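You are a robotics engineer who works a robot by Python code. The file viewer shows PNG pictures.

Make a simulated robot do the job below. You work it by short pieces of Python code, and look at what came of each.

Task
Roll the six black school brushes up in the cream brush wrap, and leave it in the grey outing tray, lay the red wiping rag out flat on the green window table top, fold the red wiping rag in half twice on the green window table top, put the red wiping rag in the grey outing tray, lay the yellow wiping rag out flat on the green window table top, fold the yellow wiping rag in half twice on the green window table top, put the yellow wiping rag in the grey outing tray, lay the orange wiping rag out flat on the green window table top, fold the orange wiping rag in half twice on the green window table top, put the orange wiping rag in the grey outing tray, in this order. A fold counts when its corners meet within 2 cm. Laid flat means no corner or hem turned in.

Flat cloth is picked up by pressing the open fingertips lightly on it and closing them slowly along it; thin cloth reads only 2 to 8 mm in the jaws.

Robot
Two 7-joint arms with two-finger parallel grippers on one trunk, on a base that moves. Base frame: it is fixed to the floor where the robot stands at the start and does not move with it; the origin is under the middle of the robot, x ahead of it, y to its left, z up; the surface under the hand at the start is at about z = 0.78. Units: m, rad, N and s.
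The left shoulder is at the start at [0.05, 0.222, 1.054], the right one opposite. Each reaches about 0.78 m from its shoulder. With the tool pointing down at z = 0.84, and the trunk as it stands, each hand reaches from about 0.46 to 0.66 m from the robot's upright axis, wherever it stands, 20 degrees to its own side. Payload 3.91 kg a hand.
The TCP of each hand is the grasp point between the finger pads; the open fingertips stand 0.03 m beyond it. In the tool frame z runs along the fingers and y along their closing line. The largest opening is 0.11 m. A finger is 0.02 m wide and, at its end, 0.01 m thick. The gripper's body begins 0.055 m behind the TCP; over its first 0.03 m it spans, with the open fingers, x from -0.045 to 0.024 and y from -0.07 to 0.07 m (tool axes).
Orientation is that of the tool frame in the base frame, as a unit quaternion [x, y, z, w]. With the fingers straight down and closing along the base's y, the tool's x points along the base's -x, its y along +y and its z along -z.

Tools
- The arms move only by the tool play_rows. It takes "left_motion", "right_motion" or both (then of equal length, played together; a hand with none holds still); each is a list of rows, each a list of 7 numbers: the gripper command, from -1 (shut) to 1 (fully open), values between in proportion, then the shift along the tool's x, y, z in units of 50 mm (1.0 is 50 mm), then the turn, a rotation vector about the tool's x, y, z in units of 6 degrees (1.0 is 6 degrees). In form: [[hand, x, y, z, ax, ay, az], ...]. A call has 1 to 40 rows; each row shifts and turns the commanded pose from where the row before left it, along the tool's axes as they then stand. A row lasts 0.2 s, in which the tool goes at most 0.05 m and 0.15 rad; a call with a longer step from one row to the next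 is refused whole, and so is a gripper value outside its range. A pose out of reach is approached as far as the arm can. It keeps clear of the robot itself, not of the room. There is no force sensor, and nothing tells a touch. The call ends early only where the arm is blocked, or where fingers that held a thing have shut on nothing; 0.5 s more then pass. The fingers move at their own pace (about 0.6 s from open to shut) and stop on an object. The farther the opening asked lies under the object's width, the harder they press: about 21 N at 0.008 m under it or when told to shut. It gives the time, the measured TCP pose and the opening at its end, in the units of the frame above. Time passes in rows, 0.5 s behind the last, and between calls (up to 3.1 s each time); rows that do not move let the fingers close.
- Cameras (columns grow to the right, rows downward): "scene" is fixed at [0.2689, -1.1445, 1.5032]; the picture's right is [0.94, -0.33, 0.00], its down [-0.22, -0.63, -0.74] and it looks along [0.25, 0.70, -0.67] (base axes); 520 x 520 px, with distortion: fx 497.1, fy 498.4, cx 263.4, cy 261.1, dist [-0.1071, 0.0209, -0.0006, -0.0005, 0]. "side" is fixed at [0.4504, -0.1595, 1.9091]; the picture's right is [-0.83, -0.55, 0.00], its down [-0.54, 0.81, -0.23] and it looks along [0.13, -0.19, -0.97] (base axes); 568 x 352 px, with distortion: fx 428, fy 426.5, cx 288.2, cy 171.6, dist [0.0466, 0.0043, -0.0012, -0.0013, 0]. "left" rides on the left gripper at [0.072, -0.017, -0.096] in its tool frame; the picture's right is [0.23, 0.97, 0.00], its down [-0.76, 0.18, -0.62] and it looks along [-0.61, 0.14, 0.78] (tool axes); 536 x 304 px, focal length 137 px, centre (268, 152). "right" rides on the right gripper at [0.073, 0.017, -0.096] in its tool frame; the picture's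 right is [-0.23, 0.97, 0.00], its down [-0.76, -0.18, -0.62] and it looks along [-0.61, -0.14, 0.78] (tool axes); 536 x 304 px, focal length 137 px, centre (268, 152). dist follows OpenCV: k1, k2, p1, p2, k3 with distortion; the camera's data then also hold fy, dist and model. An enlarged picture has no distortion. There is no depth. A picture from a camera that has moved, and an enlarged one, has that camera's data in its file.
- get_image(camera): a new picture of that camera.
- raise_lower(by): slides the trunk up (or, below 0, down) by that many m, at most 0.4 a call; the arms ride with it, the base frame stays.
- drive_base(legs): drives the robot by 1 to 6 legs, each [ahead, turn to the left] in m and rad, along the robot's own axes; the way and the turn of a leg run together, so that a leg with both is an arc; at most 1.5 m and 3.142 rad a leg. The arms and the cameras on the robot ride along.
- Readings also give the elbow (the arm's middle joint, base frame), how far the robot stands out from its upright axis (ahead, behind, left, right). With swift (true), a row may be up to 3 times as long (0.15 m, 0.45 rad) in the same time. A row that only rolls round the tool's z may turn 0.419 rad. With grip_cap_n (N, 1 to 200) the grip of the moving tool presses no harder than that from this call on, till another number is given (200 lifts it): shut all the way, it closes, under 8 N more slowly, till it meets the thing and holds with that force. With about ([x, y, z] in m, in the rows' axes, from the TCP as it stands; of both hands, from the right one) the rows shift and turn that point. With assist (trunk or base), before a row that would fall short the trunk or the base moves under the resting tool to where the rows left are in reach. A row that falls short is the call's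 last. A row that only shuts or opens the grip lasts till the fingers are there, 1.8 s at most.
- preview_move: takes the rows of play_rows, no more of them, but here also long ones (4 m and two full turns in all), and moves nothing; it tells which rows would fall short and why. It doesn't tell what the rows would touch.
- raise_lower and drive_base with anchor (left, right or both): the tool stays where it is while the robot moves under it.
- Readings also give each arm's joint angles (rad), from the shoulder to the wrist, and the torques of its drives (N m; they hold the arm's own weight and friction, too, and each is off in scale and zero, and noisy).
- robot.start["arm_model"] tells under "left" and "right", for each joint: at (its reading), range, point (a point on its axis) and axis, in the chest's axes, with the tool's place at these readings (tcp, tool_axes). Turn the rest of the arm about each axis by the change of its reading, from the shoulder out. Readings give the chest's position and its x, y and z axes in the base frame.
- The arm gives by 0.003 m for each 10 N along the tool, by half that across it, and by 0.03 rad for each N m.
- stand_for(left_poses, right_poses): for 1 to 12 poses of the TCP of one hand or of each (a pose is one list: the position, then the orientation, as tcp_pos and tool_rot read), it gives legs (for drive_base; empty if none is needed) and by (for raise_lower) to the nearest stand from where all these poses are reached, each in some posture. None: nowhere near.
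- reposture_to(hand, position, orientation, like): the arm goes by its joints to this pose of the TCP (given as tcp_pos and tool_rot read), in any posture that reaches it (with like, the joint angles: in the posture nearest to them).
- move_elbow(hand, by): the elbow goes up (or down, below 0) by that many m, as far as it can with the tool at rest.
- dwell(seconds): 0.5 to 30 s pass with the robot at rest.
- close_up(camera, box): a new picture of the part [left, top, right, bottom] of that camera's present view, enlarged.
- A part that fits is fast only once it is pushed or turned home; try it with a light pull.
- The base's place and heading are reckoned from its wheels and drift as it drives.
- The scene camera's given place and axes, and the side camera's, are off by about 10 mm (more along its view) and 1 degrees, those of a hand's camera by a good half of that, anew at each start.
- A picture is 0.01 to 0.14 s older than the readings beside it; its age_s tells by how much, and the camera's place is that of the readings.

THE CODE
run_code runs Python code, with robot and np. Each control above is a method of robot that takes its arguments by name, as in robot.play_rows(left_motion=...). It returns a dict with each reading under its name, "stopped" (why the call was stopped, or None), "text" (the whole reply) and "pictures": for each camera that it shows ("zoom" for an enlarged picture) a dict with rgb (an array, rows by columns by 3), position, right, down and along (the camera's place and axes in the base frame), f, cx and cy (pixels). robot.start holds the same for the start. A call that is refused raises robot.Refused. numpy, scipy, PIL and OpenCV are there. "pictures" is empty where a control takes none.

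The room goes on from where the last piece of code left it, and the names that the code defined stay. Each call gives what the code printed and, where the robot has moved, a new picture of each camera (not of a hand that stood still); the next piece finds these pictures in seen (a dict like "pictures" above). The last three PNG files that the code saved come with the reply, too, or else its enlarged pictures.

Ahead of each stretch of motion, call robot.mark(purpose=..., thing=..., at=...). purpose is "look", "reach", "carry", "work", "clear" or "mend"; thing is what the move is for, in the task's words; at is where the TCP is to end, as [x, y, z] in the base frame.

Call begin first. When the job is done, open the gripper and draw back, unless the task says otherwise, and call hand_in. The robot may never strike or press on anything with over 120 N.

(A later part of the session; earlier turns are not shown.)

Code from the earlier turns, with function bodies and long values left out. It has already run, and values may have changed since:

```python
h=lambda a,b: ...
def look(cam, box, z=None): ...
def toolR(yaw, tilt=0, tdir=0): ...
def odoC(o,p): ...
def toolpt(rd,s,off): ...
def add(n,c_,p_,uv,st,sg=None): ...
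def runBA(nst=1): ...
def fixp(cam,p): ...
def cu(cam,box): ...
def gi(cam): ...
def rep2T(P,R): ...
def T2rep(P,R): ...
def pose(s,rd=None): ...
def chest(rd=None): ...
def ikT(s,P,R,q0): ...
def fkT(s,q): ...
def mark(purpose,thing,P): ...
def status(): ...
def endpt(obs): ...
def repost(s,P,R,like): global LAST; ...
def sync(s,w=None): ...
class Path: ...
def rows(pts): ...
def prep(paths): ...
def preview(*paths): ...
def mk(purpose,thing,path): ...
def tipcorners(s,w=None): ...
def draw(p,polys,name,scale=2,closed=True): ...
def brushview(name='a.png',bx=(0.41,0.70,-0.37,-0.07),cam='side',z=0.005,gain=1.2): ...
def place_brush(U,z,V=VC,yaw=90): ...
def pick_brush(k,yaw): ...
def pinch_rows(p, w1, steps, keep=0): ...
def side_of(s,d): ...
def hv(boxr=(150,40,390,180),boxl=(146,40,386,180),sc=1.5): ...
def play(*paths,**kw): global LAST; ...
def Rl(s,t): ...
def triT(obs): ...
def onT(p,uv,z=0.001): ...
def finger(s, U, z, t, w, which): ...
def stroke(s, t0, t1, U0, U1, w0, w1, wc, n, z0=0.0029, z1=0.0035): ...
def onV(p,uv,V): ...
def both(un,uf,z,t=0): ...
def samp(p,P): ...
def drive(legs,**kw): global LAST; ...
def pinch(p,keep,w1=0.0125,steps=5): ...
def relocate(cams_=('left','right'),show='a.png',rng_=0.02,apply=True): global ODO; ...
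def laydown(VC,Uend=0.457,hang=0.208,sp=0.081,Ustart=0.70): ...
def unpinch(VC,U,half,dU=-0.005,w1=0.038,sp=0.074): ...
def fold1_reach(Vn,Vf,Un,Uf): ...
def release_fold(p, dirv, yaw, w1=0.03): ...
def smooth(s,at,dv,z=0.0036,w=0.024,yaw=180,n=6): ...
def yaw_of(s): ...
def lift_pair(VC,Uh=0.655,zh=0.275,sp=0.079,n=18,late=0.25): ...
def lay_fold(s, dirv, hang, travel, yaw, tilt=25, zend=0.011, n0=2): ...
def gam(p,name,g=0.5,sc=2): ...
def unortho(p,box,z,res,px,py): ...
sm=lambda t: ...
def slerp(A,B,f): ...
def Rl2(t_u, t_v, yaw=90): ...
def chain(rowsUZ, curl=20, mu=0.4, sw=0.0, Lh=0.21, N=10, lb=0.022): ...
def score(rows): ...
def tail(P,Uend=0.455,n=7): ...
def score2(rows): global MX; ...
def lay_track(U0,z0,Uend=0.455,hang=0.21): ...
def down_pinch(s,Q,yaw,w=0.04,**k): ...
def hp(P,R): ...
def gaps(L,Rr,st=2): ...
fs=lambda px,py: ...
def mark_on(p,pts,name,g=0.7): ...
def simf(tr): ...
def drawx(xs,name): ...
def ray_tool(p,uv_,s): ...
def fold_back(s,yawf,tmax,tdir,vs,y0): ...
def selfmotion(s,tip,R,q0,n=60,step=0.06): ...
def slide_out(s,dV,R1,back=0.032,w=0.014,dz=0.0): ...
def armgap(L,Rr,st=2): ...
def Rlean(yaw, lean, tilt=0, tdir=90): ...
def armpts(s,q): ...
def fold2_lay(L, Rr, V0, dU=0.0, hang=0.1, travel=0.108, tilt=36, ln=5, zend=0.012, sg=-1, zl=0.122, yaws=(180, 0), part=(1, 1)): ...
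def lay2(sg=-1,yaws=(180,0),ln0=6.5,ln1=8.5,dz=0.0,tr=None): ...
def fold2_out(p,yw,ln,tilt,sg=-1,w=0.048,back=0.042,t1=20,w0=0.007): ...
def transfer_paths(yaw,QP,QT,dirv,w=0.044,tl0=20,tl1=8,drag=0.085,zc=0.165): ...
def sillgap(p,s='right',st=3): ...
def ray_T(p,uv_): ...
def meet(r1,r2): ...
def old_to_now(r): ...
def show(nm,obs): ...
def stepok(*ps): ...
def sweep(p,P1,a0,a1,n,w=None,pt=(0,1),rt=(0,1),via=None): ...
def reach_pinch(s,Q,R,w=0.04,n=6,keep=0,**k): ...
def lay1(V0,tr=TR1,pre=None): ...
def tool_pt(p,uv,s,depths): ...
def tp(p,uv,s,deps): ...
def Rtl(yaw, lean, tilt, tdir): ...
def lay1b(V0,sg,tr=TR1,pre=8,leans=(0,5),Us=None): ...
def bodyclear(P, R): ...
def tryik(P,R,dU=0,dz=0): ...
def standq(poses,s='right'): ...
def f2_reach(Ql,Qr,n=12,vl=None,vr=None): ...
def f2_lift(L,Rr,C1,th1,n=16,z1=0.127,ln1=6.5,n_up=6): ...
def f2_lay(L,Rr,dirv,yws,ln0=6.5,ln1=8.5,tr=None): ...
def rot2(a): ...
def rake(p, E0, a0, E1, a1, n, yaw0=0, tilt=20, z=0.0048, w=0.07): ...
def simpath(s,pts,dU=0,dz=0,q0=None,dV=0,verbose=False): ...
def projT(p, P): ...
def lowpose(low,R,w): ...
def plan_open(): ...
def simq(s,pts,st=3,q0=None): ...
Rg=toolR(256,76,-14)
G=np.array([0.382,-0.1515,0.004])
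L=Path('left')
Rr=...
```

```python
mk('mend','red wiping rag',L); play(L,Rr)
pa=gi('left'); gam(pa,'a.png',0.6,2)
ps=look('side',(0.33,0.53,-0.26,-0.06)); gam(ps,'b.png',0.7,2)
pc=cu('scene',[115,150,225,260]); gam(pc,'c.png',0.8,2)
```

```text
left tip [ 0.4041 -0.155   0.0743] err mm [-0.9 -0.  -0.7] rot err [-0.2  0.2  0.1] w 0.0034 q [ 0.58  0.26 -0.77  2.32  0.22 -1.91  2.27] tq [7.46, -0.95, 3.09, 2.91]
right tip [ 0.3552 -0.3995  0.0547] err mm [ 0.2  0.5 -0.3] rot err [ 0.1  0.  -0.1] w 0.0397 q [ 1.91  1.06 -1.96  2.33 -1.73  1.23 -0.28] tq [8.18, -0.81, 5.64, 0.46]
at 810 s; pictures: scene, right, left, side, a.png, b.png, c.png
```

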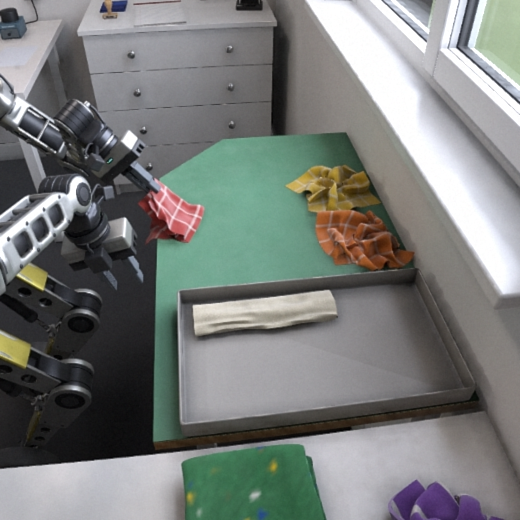

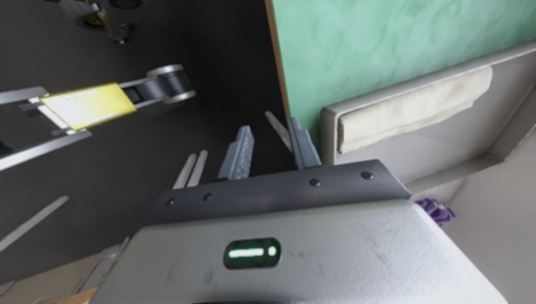

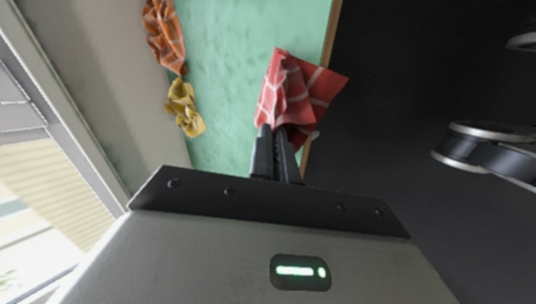

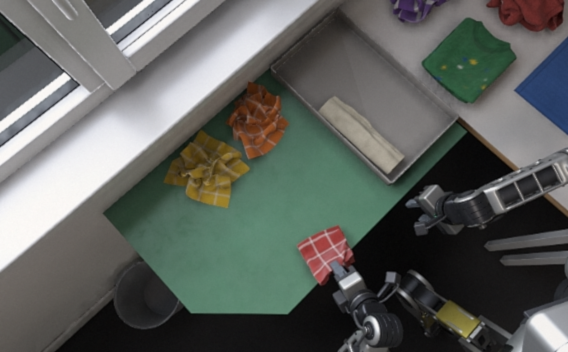

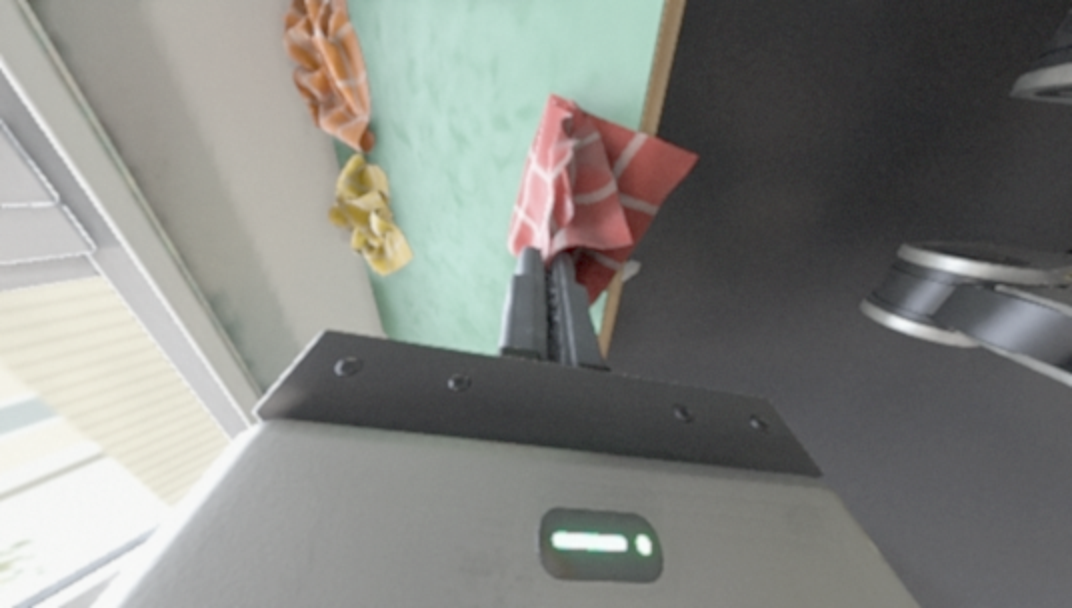

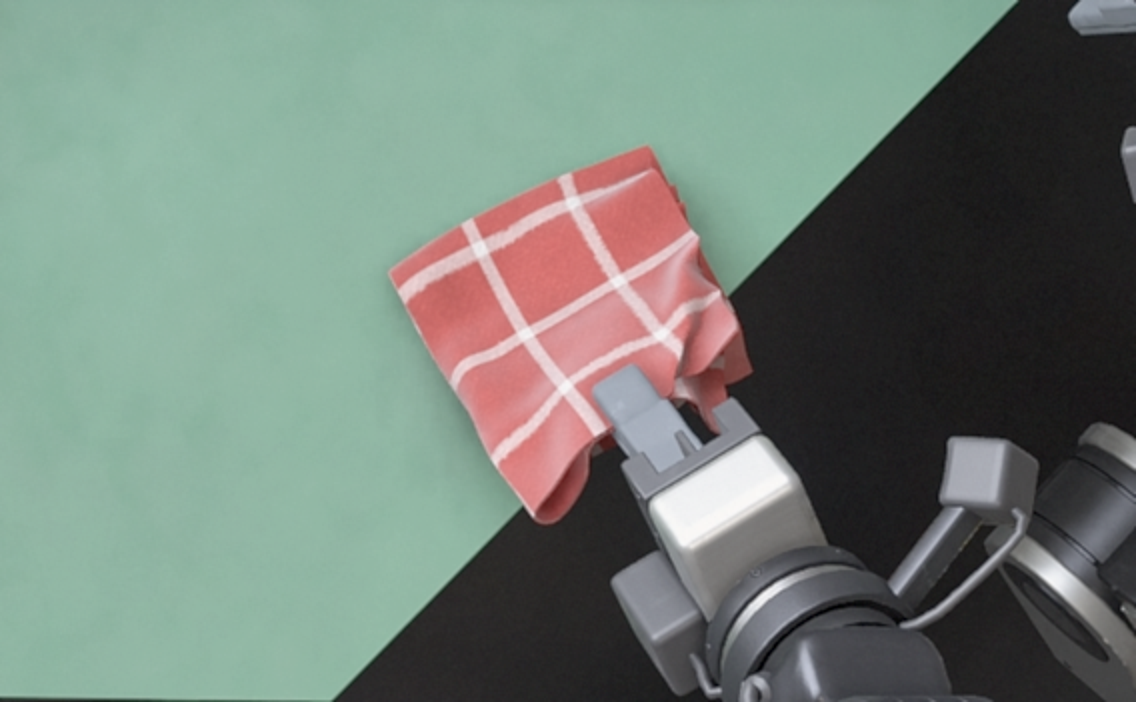

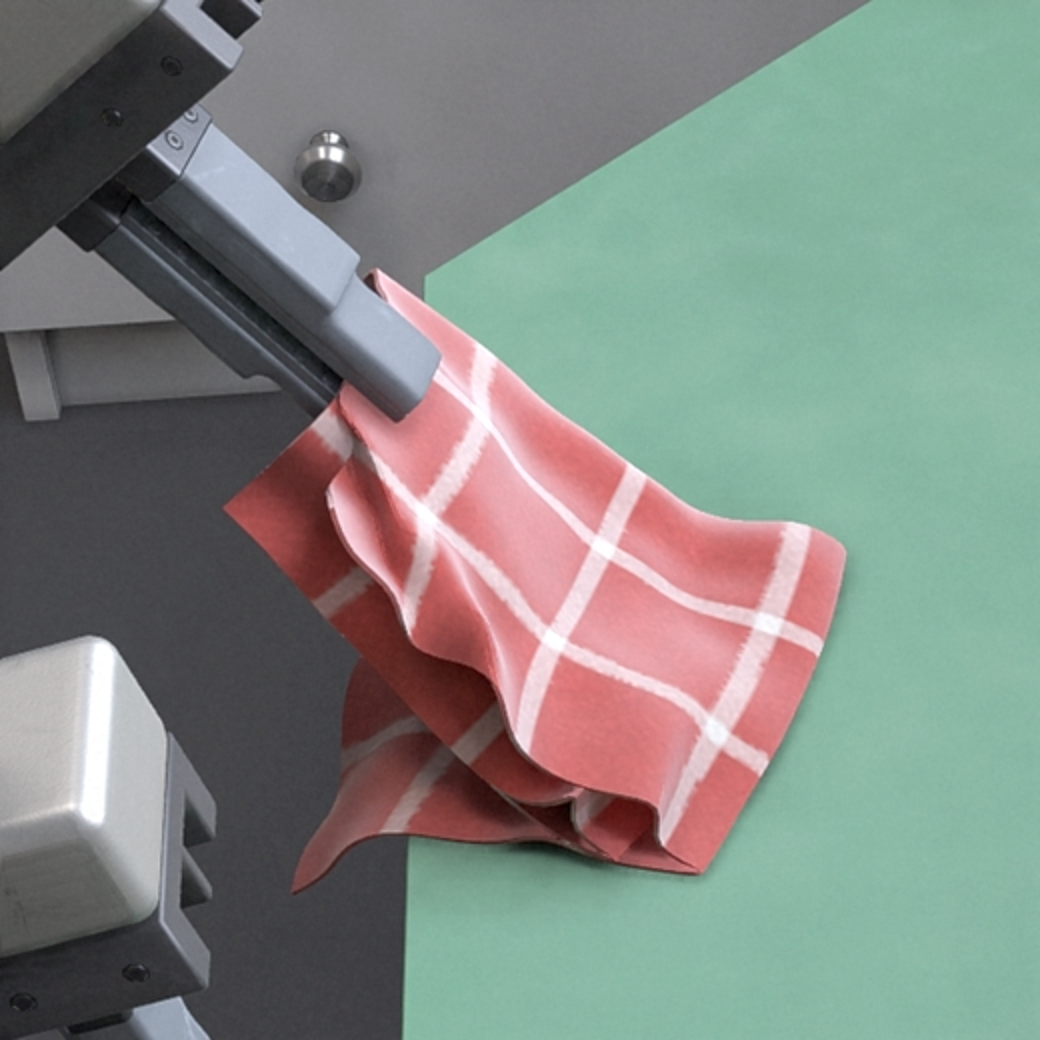

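```python
sync('left',0.0)
L=Path('left')
sweep(L,np.array([0.34,-0.13,0.185]),(256,42,-14),(256,6,-14),11,w=0.0,via=np.array([0.40,-0.15,0.15]))
sweep(L,np.array([0.305,-0.12,0.19]),(256,6,-14),(90,3,0),17,w=0.0,pt=(0,0.4))
Rr=Path('right').wait(len(L.pts)-1)
r=preview(L); print(armgap(L,Rr,4))
if 'every row' in r['text']:
    mk('mend','red wiping rag',L); play(L)
    pa=gi('left'); gam(pa,'a.png',0.6,2)
    pb=gi('right'); gam(pb,'b.png',0.6,2)
    pc=cu('scene',[50,110,220,280]); gam(pc,'c.png',0.8,2)
```

```text
28 rows: every row is in reach
(0, 87, (0.18)) (4, 90, (0.23)) (8, 120, (0.29)) (12, 131, (0.3)) (16, 150, (0.28)) (20, 150, (0.28)) (24, 165, (0.28)) (28, 167, (0.28))
[ 1.62  0.51 -1.11  2.09  1.81 -1.97  0.05] [ 1.91  1.06 -1.96  2.33 -1.73  1.23 -0.28]
(array([ 1.6206,  0.5057, -1.1086,  2.0941,  1.812 , -1.9671,  0.0541]), array([ 1.9089,  1.0645, -1.9636,  2.3271, -1.7314,  1.2318, -0.278 ]))
Traceback (most recent call last):
  File "code357", line 8, in <module>
    mk('mend','red wiping rag',L); play(L)
                                   ~~~~^^^
  File "code31", line 6, in play
    LAST=robot.play_rows(**{p.s+'_motion':rows(p.pts[i:i+41]) for p in paths},**kw)
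Refused: row 14 steps farther than a row can; nothing moved
at 810 s; pictures: scene, side
```

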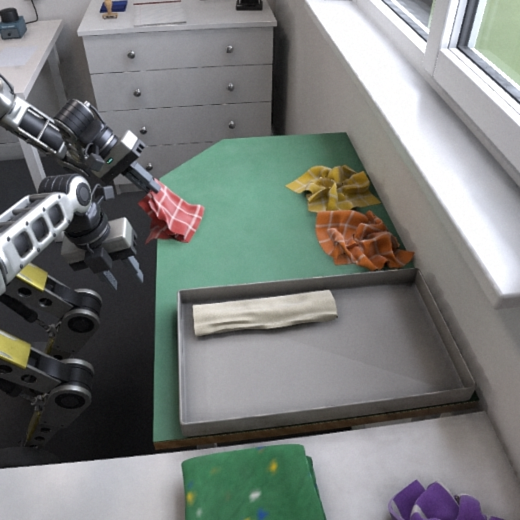

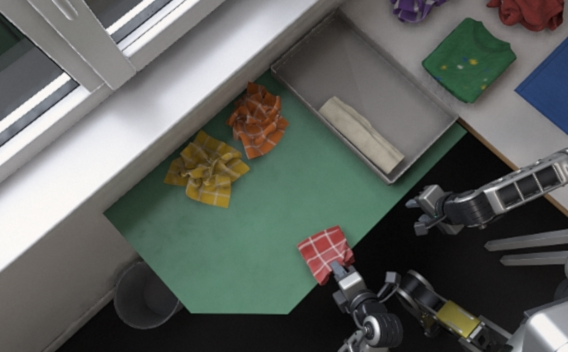

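```python
L=Path('left')
sweep(L,np.array([0.34,-0.13,0.185]),(256,42,-14),(256,6,-14),11,w=0.0,via=np.array([0.40,-0.15,0.15]))
sweep(L,np.array([0.305,-0.12,0.19]),(256,6,-14),(90,3,0),26,w=0.0,pt=(0,0.3))
print(stepok(L))
r=preview(L)
if 'every row' in r['text']:
    mk('mend','red wiping rag',L); play(L)
    pa=gi('left'); gam(pa,'a.png',0.6,2)
    pb=gi('right'); gam(pb,'b.png',0.6,2)
    pc=cu('scene',[50,110,220,280]); gam(pc,'c.png',0.8,2)
```

```text
max step 0.136 0.018
True
37 rows: every row is in reach
left tip [ 0.3056 -0.1203  0.1898] err mm [ 0.6 -0.3 -0.2] rot err [ 0.4 -0.3 -0.3] w 0.0034 q [ 1.83  0.56 -1.34  2.1   1.9  -1.78 -0.  ] tq [9.05, -0.2, 5.09, -2.01]
at 818 s; pictures: scene, left, side, a.png, b.png, c.png
```

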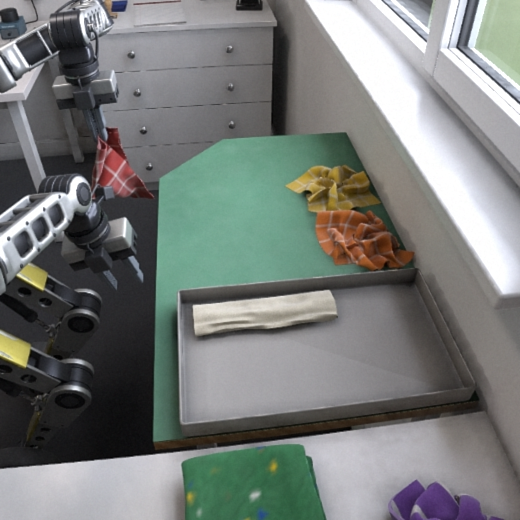

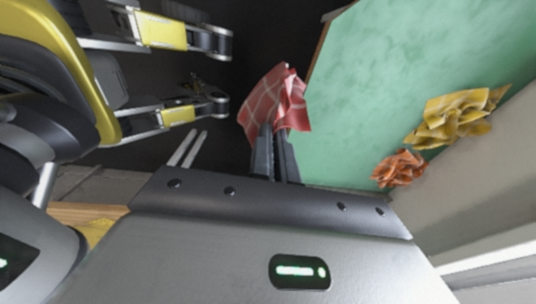

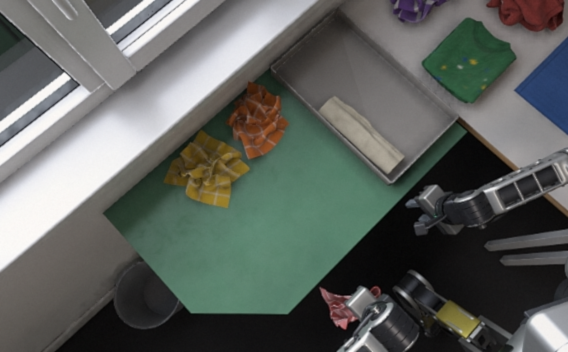

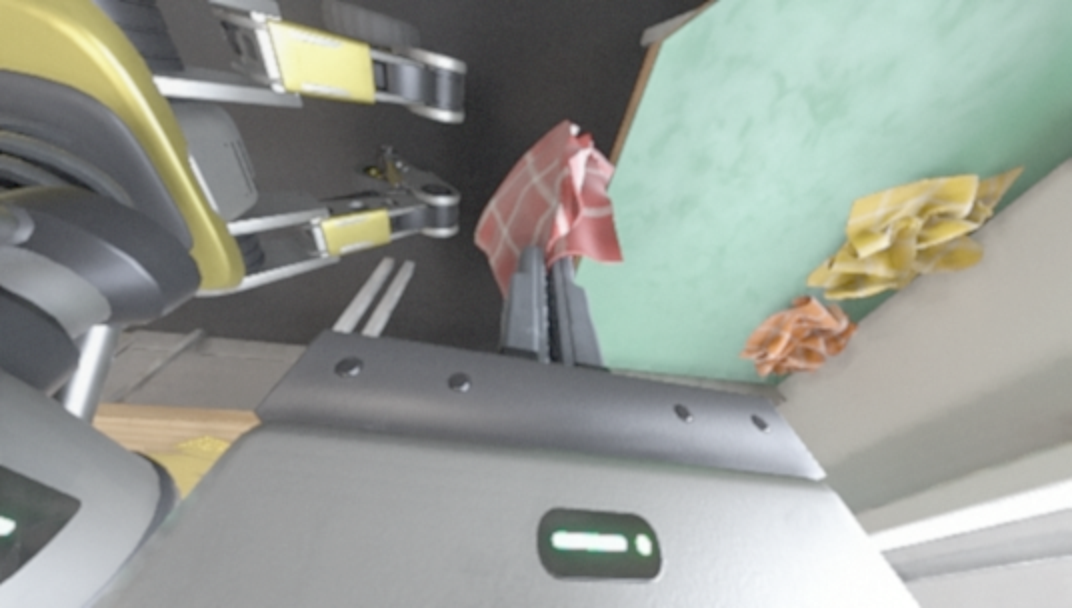

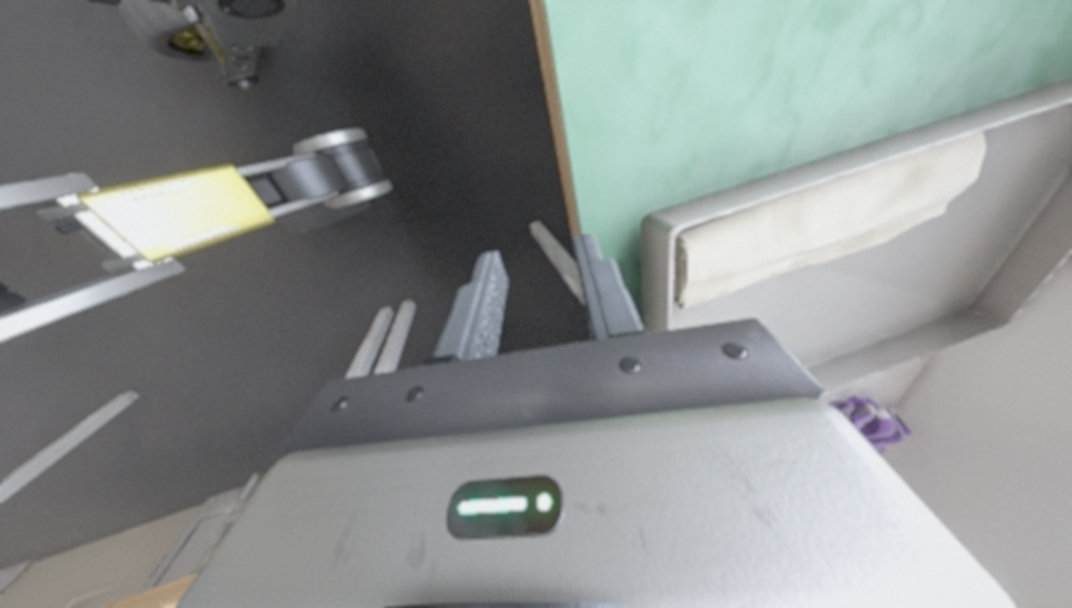

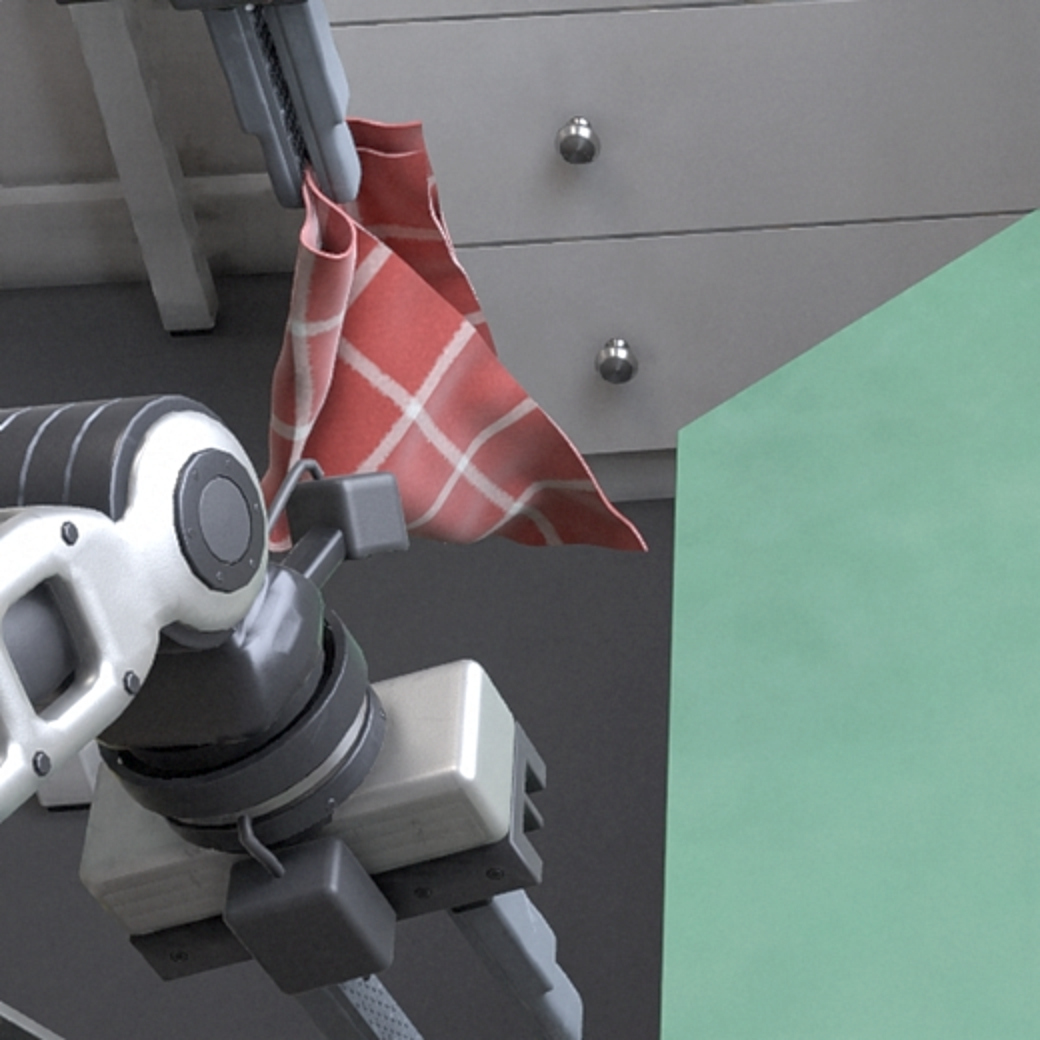

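```python
pa=cu('left',[215,45,335,165]); gam(pa,'a.png',0.6,2)
ps=cu('side',[305,265,395,345]); gam(ps,'b.png',0.7,2)
pc=cu('scene',[80,120,165,205]); gam(pc,'c.png',0.6,2)
```

```text
at 818 s; pictures: a.png, b.png, c.png
```

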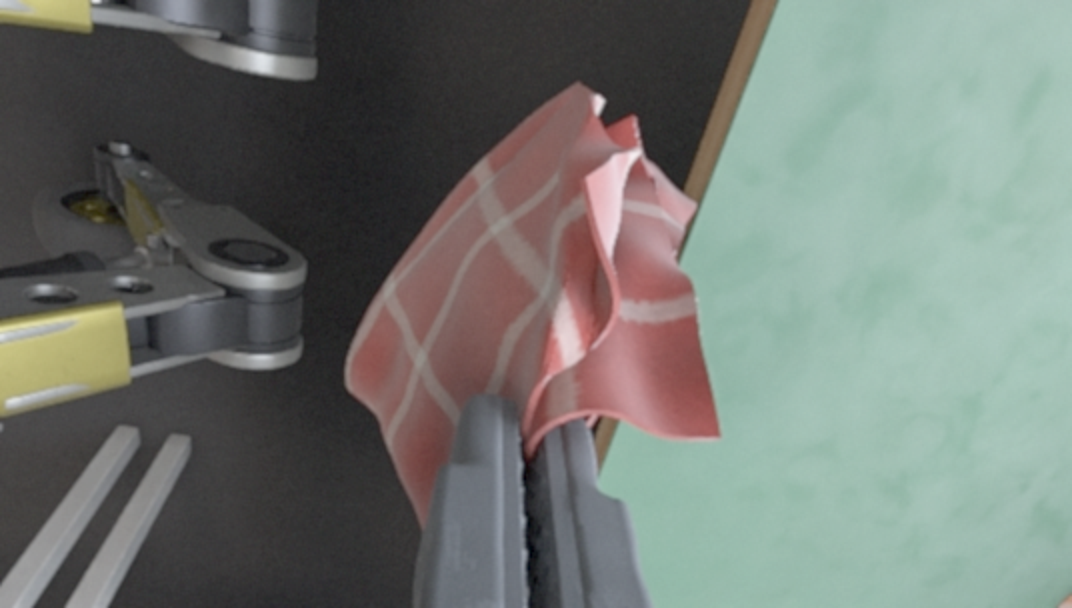

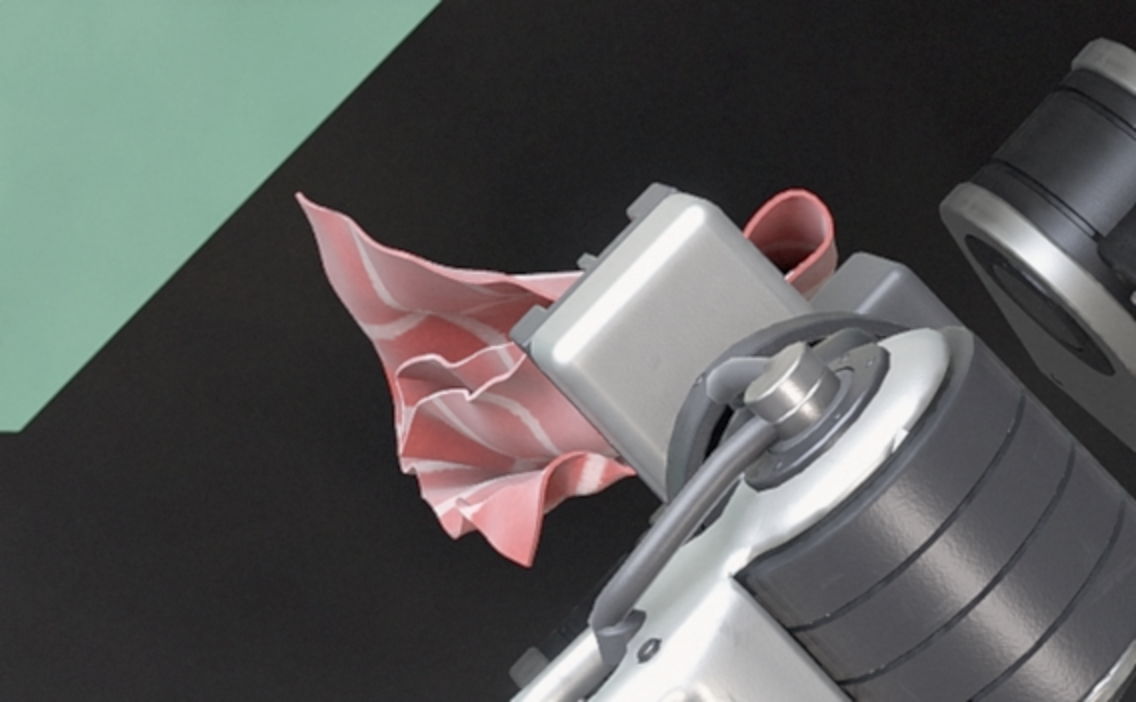

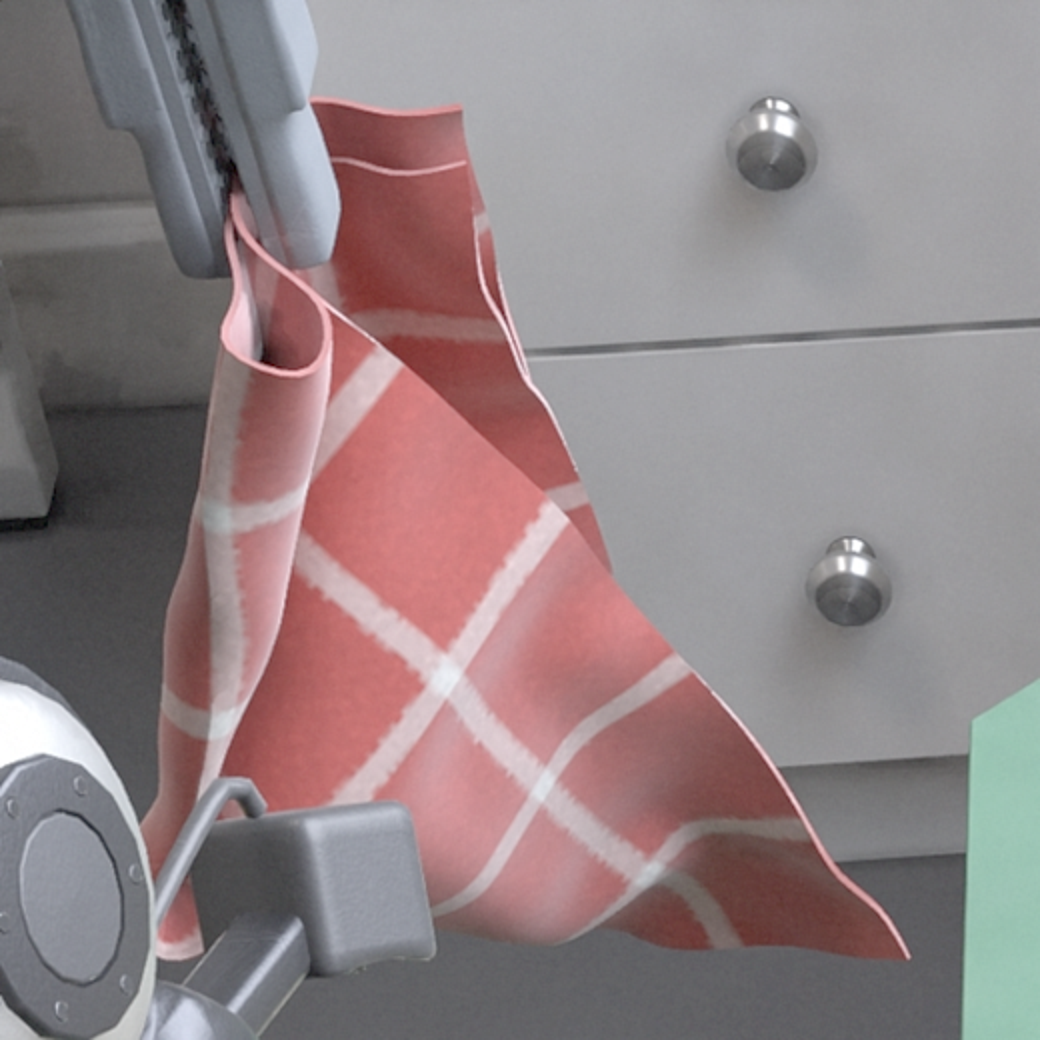

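```python
print('c2',triT([(ps,h(298,193)),(pc,h(908,958))]),triT([(pa,h(697,205)),(pc,h(908,958))]))
print('hem s1',triT([(ps,h(345,222)),(pc,h(812,828))]))
print('hem s2',triT([(ps,h(425,260)),(pc,h(688,662))]))
print('open s1',triT([(ps,h(365,325)),(pc,h(728,945))]))
print('cross',triT([(ps,h(402,310)),(pc,h(655,872))]))
print('c4',triT([(pa,h(718,436)),(pc,h(461,104))]))
print('loop',triT([(ps,h(800,190)),(pc,h(280,376))]))
for z in (0.03,0.05,0.07): print(z,onT(ps,h(403,470),z),onT(ps,h(450,538),z))
```

```text
c2 (array([ 0.3888, -0.0941,  0.0149]), array([0.0004, 0.0004])) (array([ 0.3887, -0.0939,  0.0145]), array([0.0004, 0.0004]))
hem s1 (array([ 0.3762, -0.097 ,  0.0487]), array([0.0002, 0.0002]))
hem s2 (array([ 0.3596, -0.1037,  0.0919]), array([0.0008, 0.0008]))
open s1 (array([ 0.3515, -0.0823,  0.0126]), array([0.0021, 0.0021]))
cross (array([ 0.3462, -0.0924,  0.0378]), array([0.0017, 0.0017]))
c4 (array([ 0.3399, -0.1015,  0.2042]), array([0.0014, 0.0014]))
loop (array([ 0.3183, -0.1752,  0.1975]), array([0.0012, 0.0012]))
0.03 [ 0.3168 -0.0625  0.03  ] [ 0.2952 -0.0593  0.03  ]
0.05 [ 0.3196 -0.0624  0.05  ] [ 0.2984 -0.0592  0.05  ]
0.07 [ 0.3224 -0.0623  0.07  ] [ 0.3016 -0.0592  0.07  ]
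at 818 s; pictures: none, as the robot has not moved
```

```python
L=Path('left')
sweep(L,np.array([0.45,-0.11,0.225]),(90,3,0),(-20,3,0),20,w=0.0,via=np.array([0.35,-0.115,0.225]))
Rr=Path('right').wait(4)
sweep(Rr,np.array([0.415,-0.255,0.105]),(90,15,20),(60,45,60),16,w=0.07)
print(stepok(L,Rr))
r=preview(L,Rr); print(armgap(L,Rr,4))
```

```text
max step 0.117 0.014
True
20 rows: every row is in reach
(0, 167, (0.28)) (4, 168, (0.28)) (8, 153, (0.3)) (12, 130, (0.31)) (16, 112, (0.31)) (20, 108, (0.31))
[ 1.75  0.41 -1.25  1.47  1.65 -1.95 -2.41] [ 1.7   0.93 -1.77  2.18 -1.79  0.69  0.33]
(array([ 1.7495,  0.4072, -1.2474,  1.4669,  1.6547, -1.9521, -2.4074]), array([ 1.7043,  0.9252, -1.7671,  2.1766, -1.7859,  0.6905,  0.3262]))
at 818 s; pictures: scene, side
```

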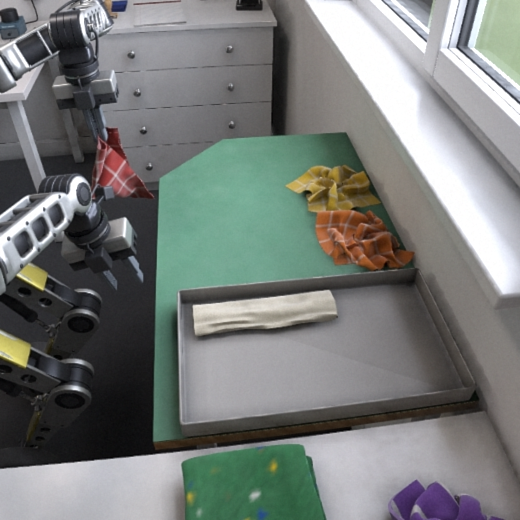

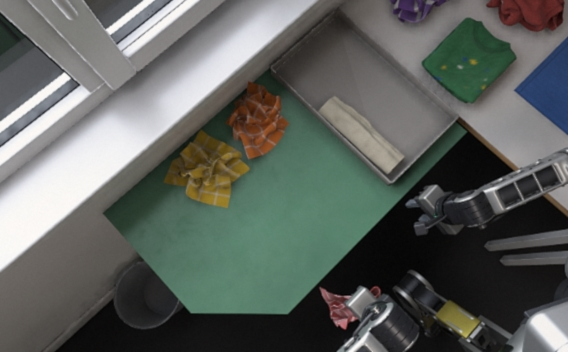

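```python
mk('mend','red wiping rag',Rr); play(L,Rr)
pa=gi('left'); gam(pa,'a.png',0.6,2)
pb=gi('right'); gam(pb,'b.png',0.6,2)
pc=cu('scene',[110,100,260,250]); gam(pc,'c.png',0.8,2)
```

```text
left tip [ 0.4503 -0.1104  0.2251] err mm [ 0.3 -0.4  0.1] rot err [ 0.2  0.1 -0.3] w 0.0037 q [ 1.88  0.43 -1.45  1.46  1.79 -1.82 -2.43] tq [12.03, -0.04, 4.88, -1.25]
right tip [ 0.4151 -0.2541  0.1049] err mm [ 0.1  0.9 -0.1] rot err [-0.1 -0.3  0. ] w 0.0685 q [ 1.7   0.92 -1.77  2.18 -1.8   0.69  0.33] tq [10.18, -0.27, 6.38, 0.46]
at 823 s; pictures: scene, right, left, side, a.png, b.png, c.png
```

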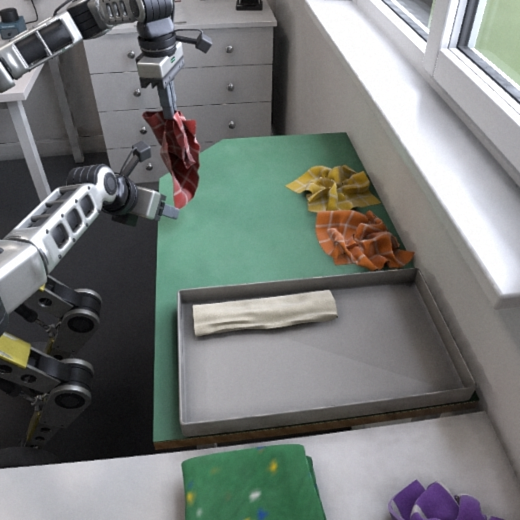

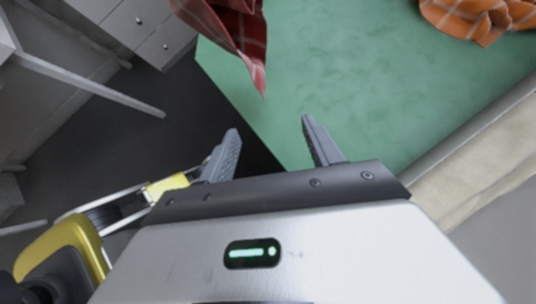

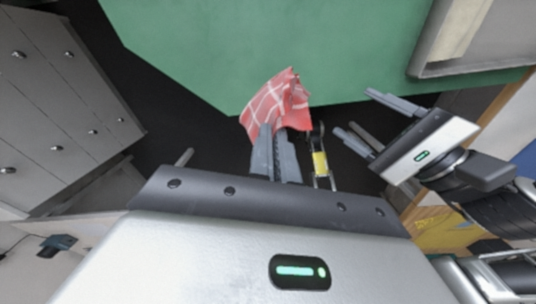

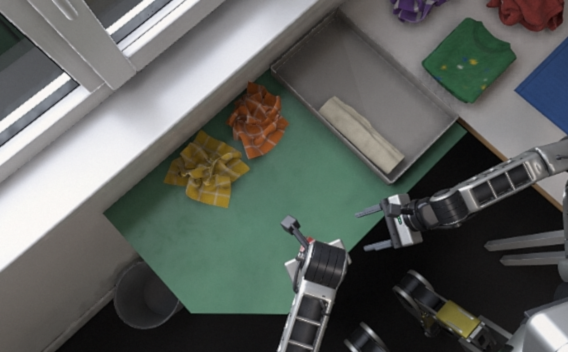

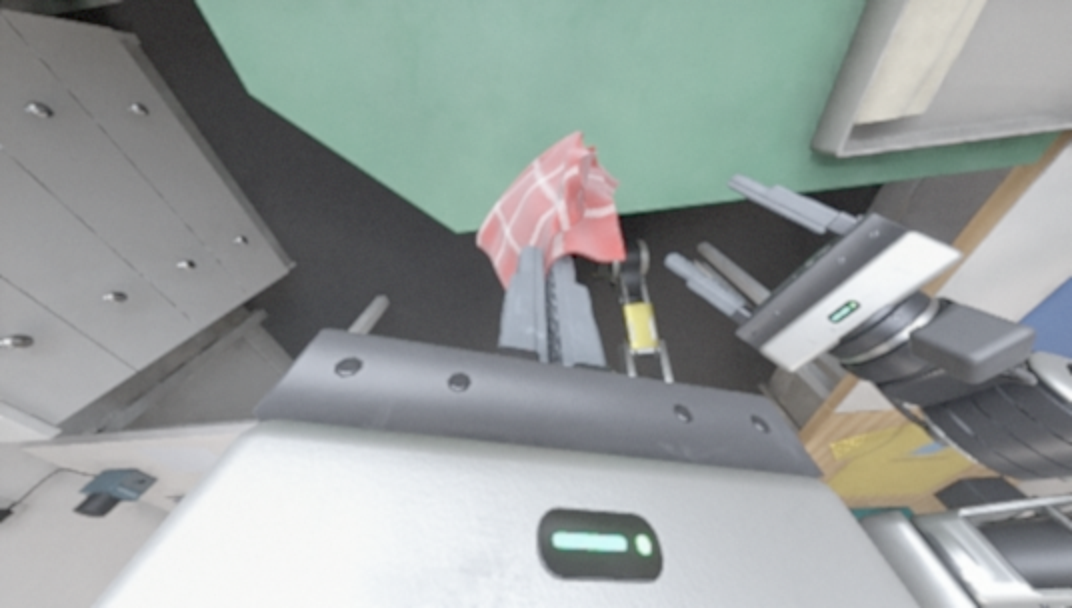

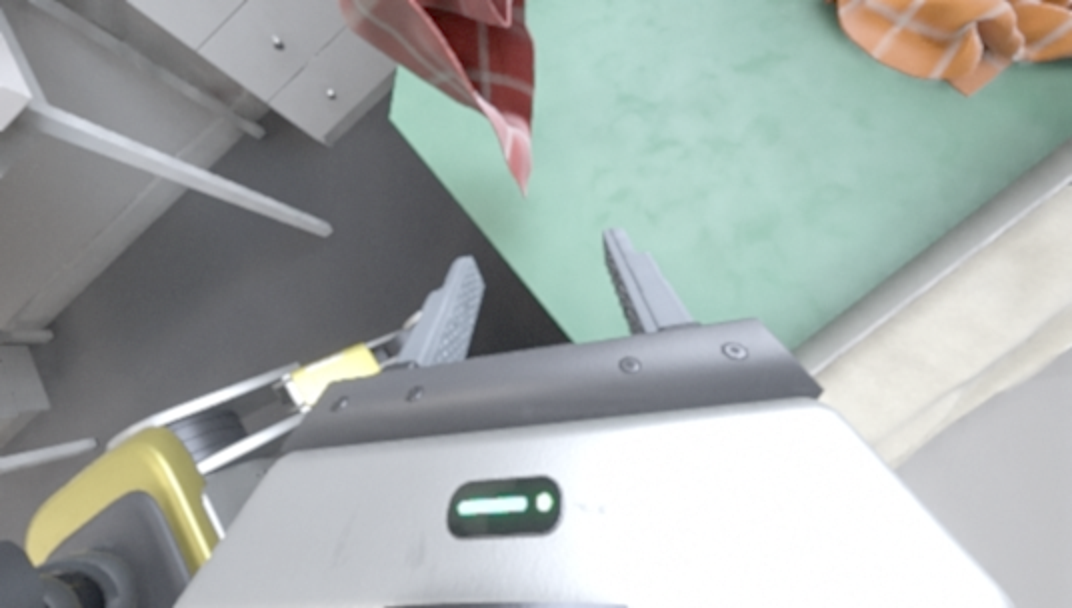

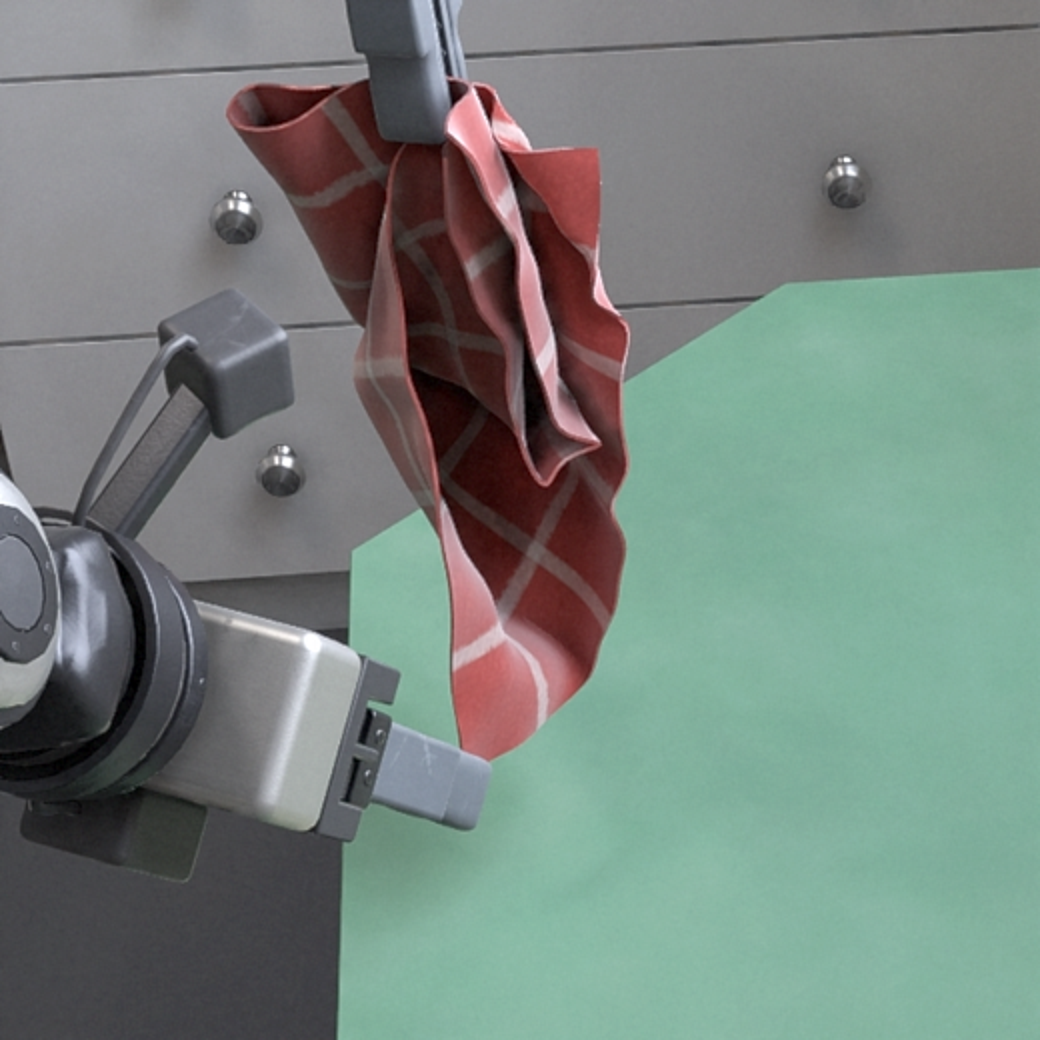

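```python
pb2=cu('right',[200,10,330,110]); gam(pb2,'a.png',0.7,2)
print('s1 hem',triT([(pb,h(507,130)),(pc,h(453,662))]))
print('s1 open',triT([(pb,h(531,135)),(pc,h(543,725))]))
print('tip',triT([(pb,h(524,197)),(pc,h(465,775))]))
print('s2 hem',triT([(pb,h(475,98)),(pc,h(440,505))]))
pc2=cu('scene',[150,105,195,150]); gam(pc2,'b.png',0.6,2)
```

```text
s1 hem (array([ 0.4483, -0.1723,  0.0851]), array([0.0081, 0.0081]))
s1 open (array([ 0.4716, -0.1576,  0.0466]), array([0.0069, 0.0069]))
tip (array([ 0.4418, -0.1874,  0.045 ]), array([0.0007, 0.0007]))
s2 hem (array([ 0.4431, -0.1741,  0.1327]), array([0.0036, 0.0036]))
at 824 s; pictures: a.png, b.png
```

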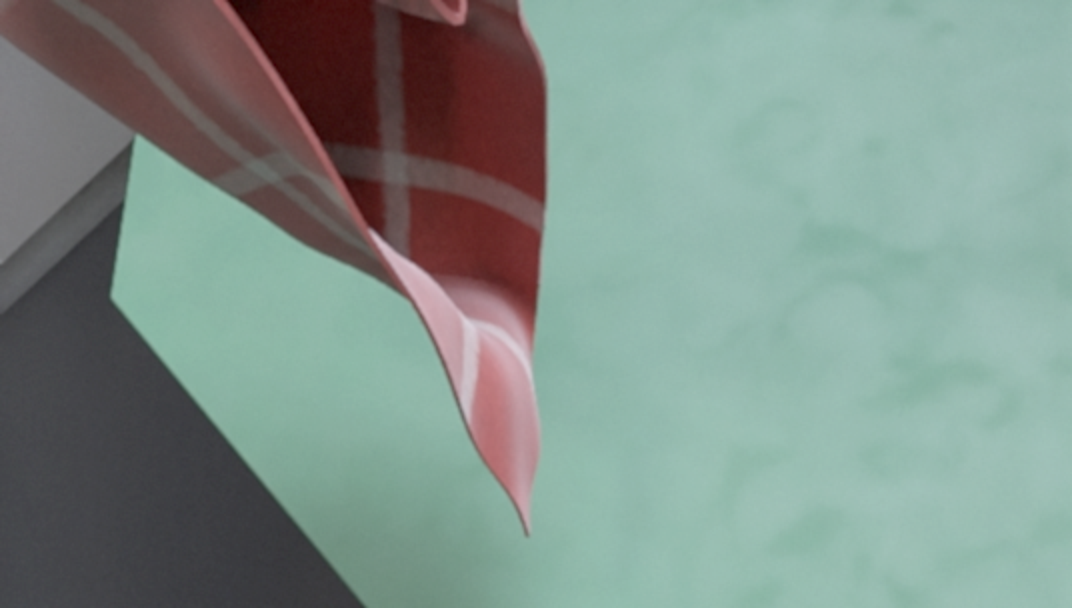

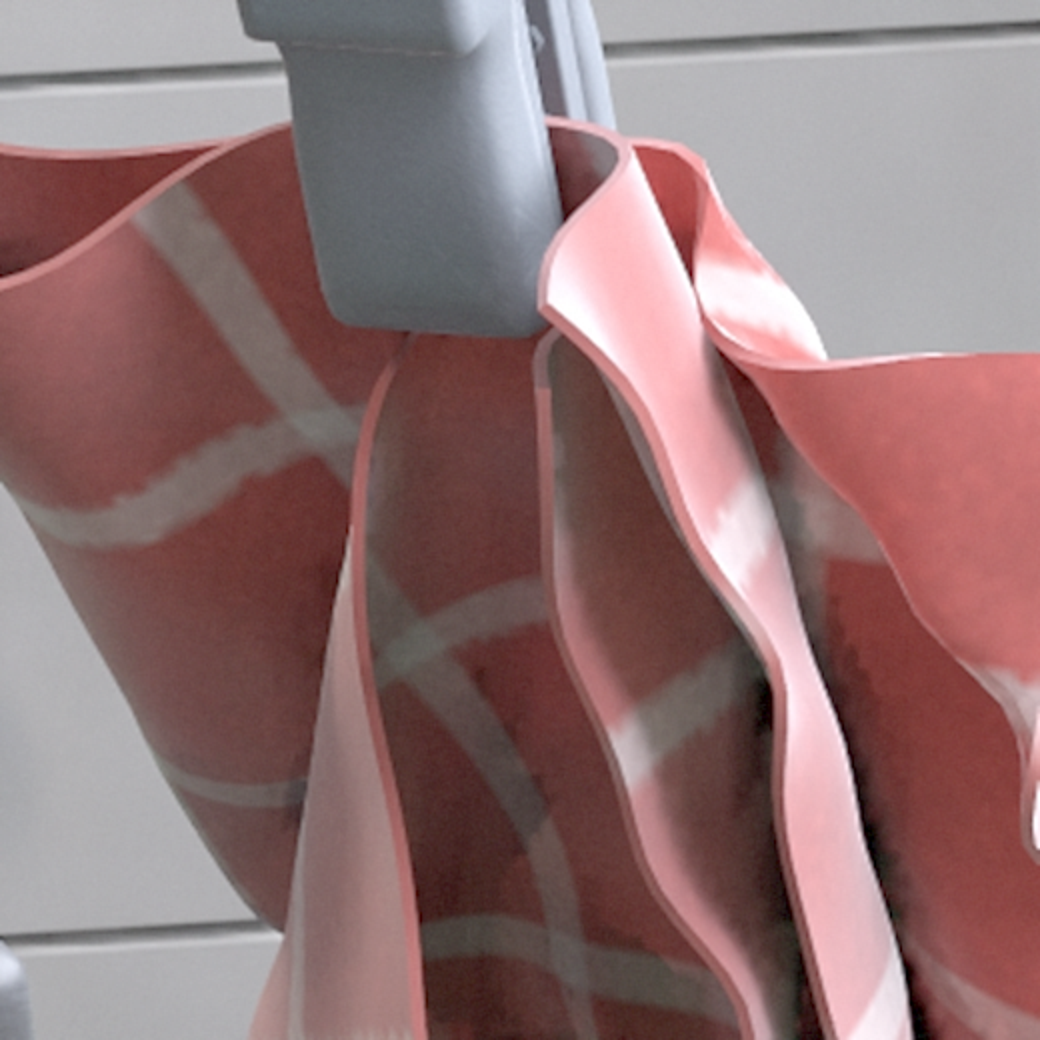

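```python
pb2=cu('right',[200,10,330,110]); gam(pb2,'a.png',0.7,2)
pc2=cu('scene',[155,165,210,220]); gam(pc2,'b.png',0.6,2)
```

```text
at 824 s; pictures: a.png, b.png
```

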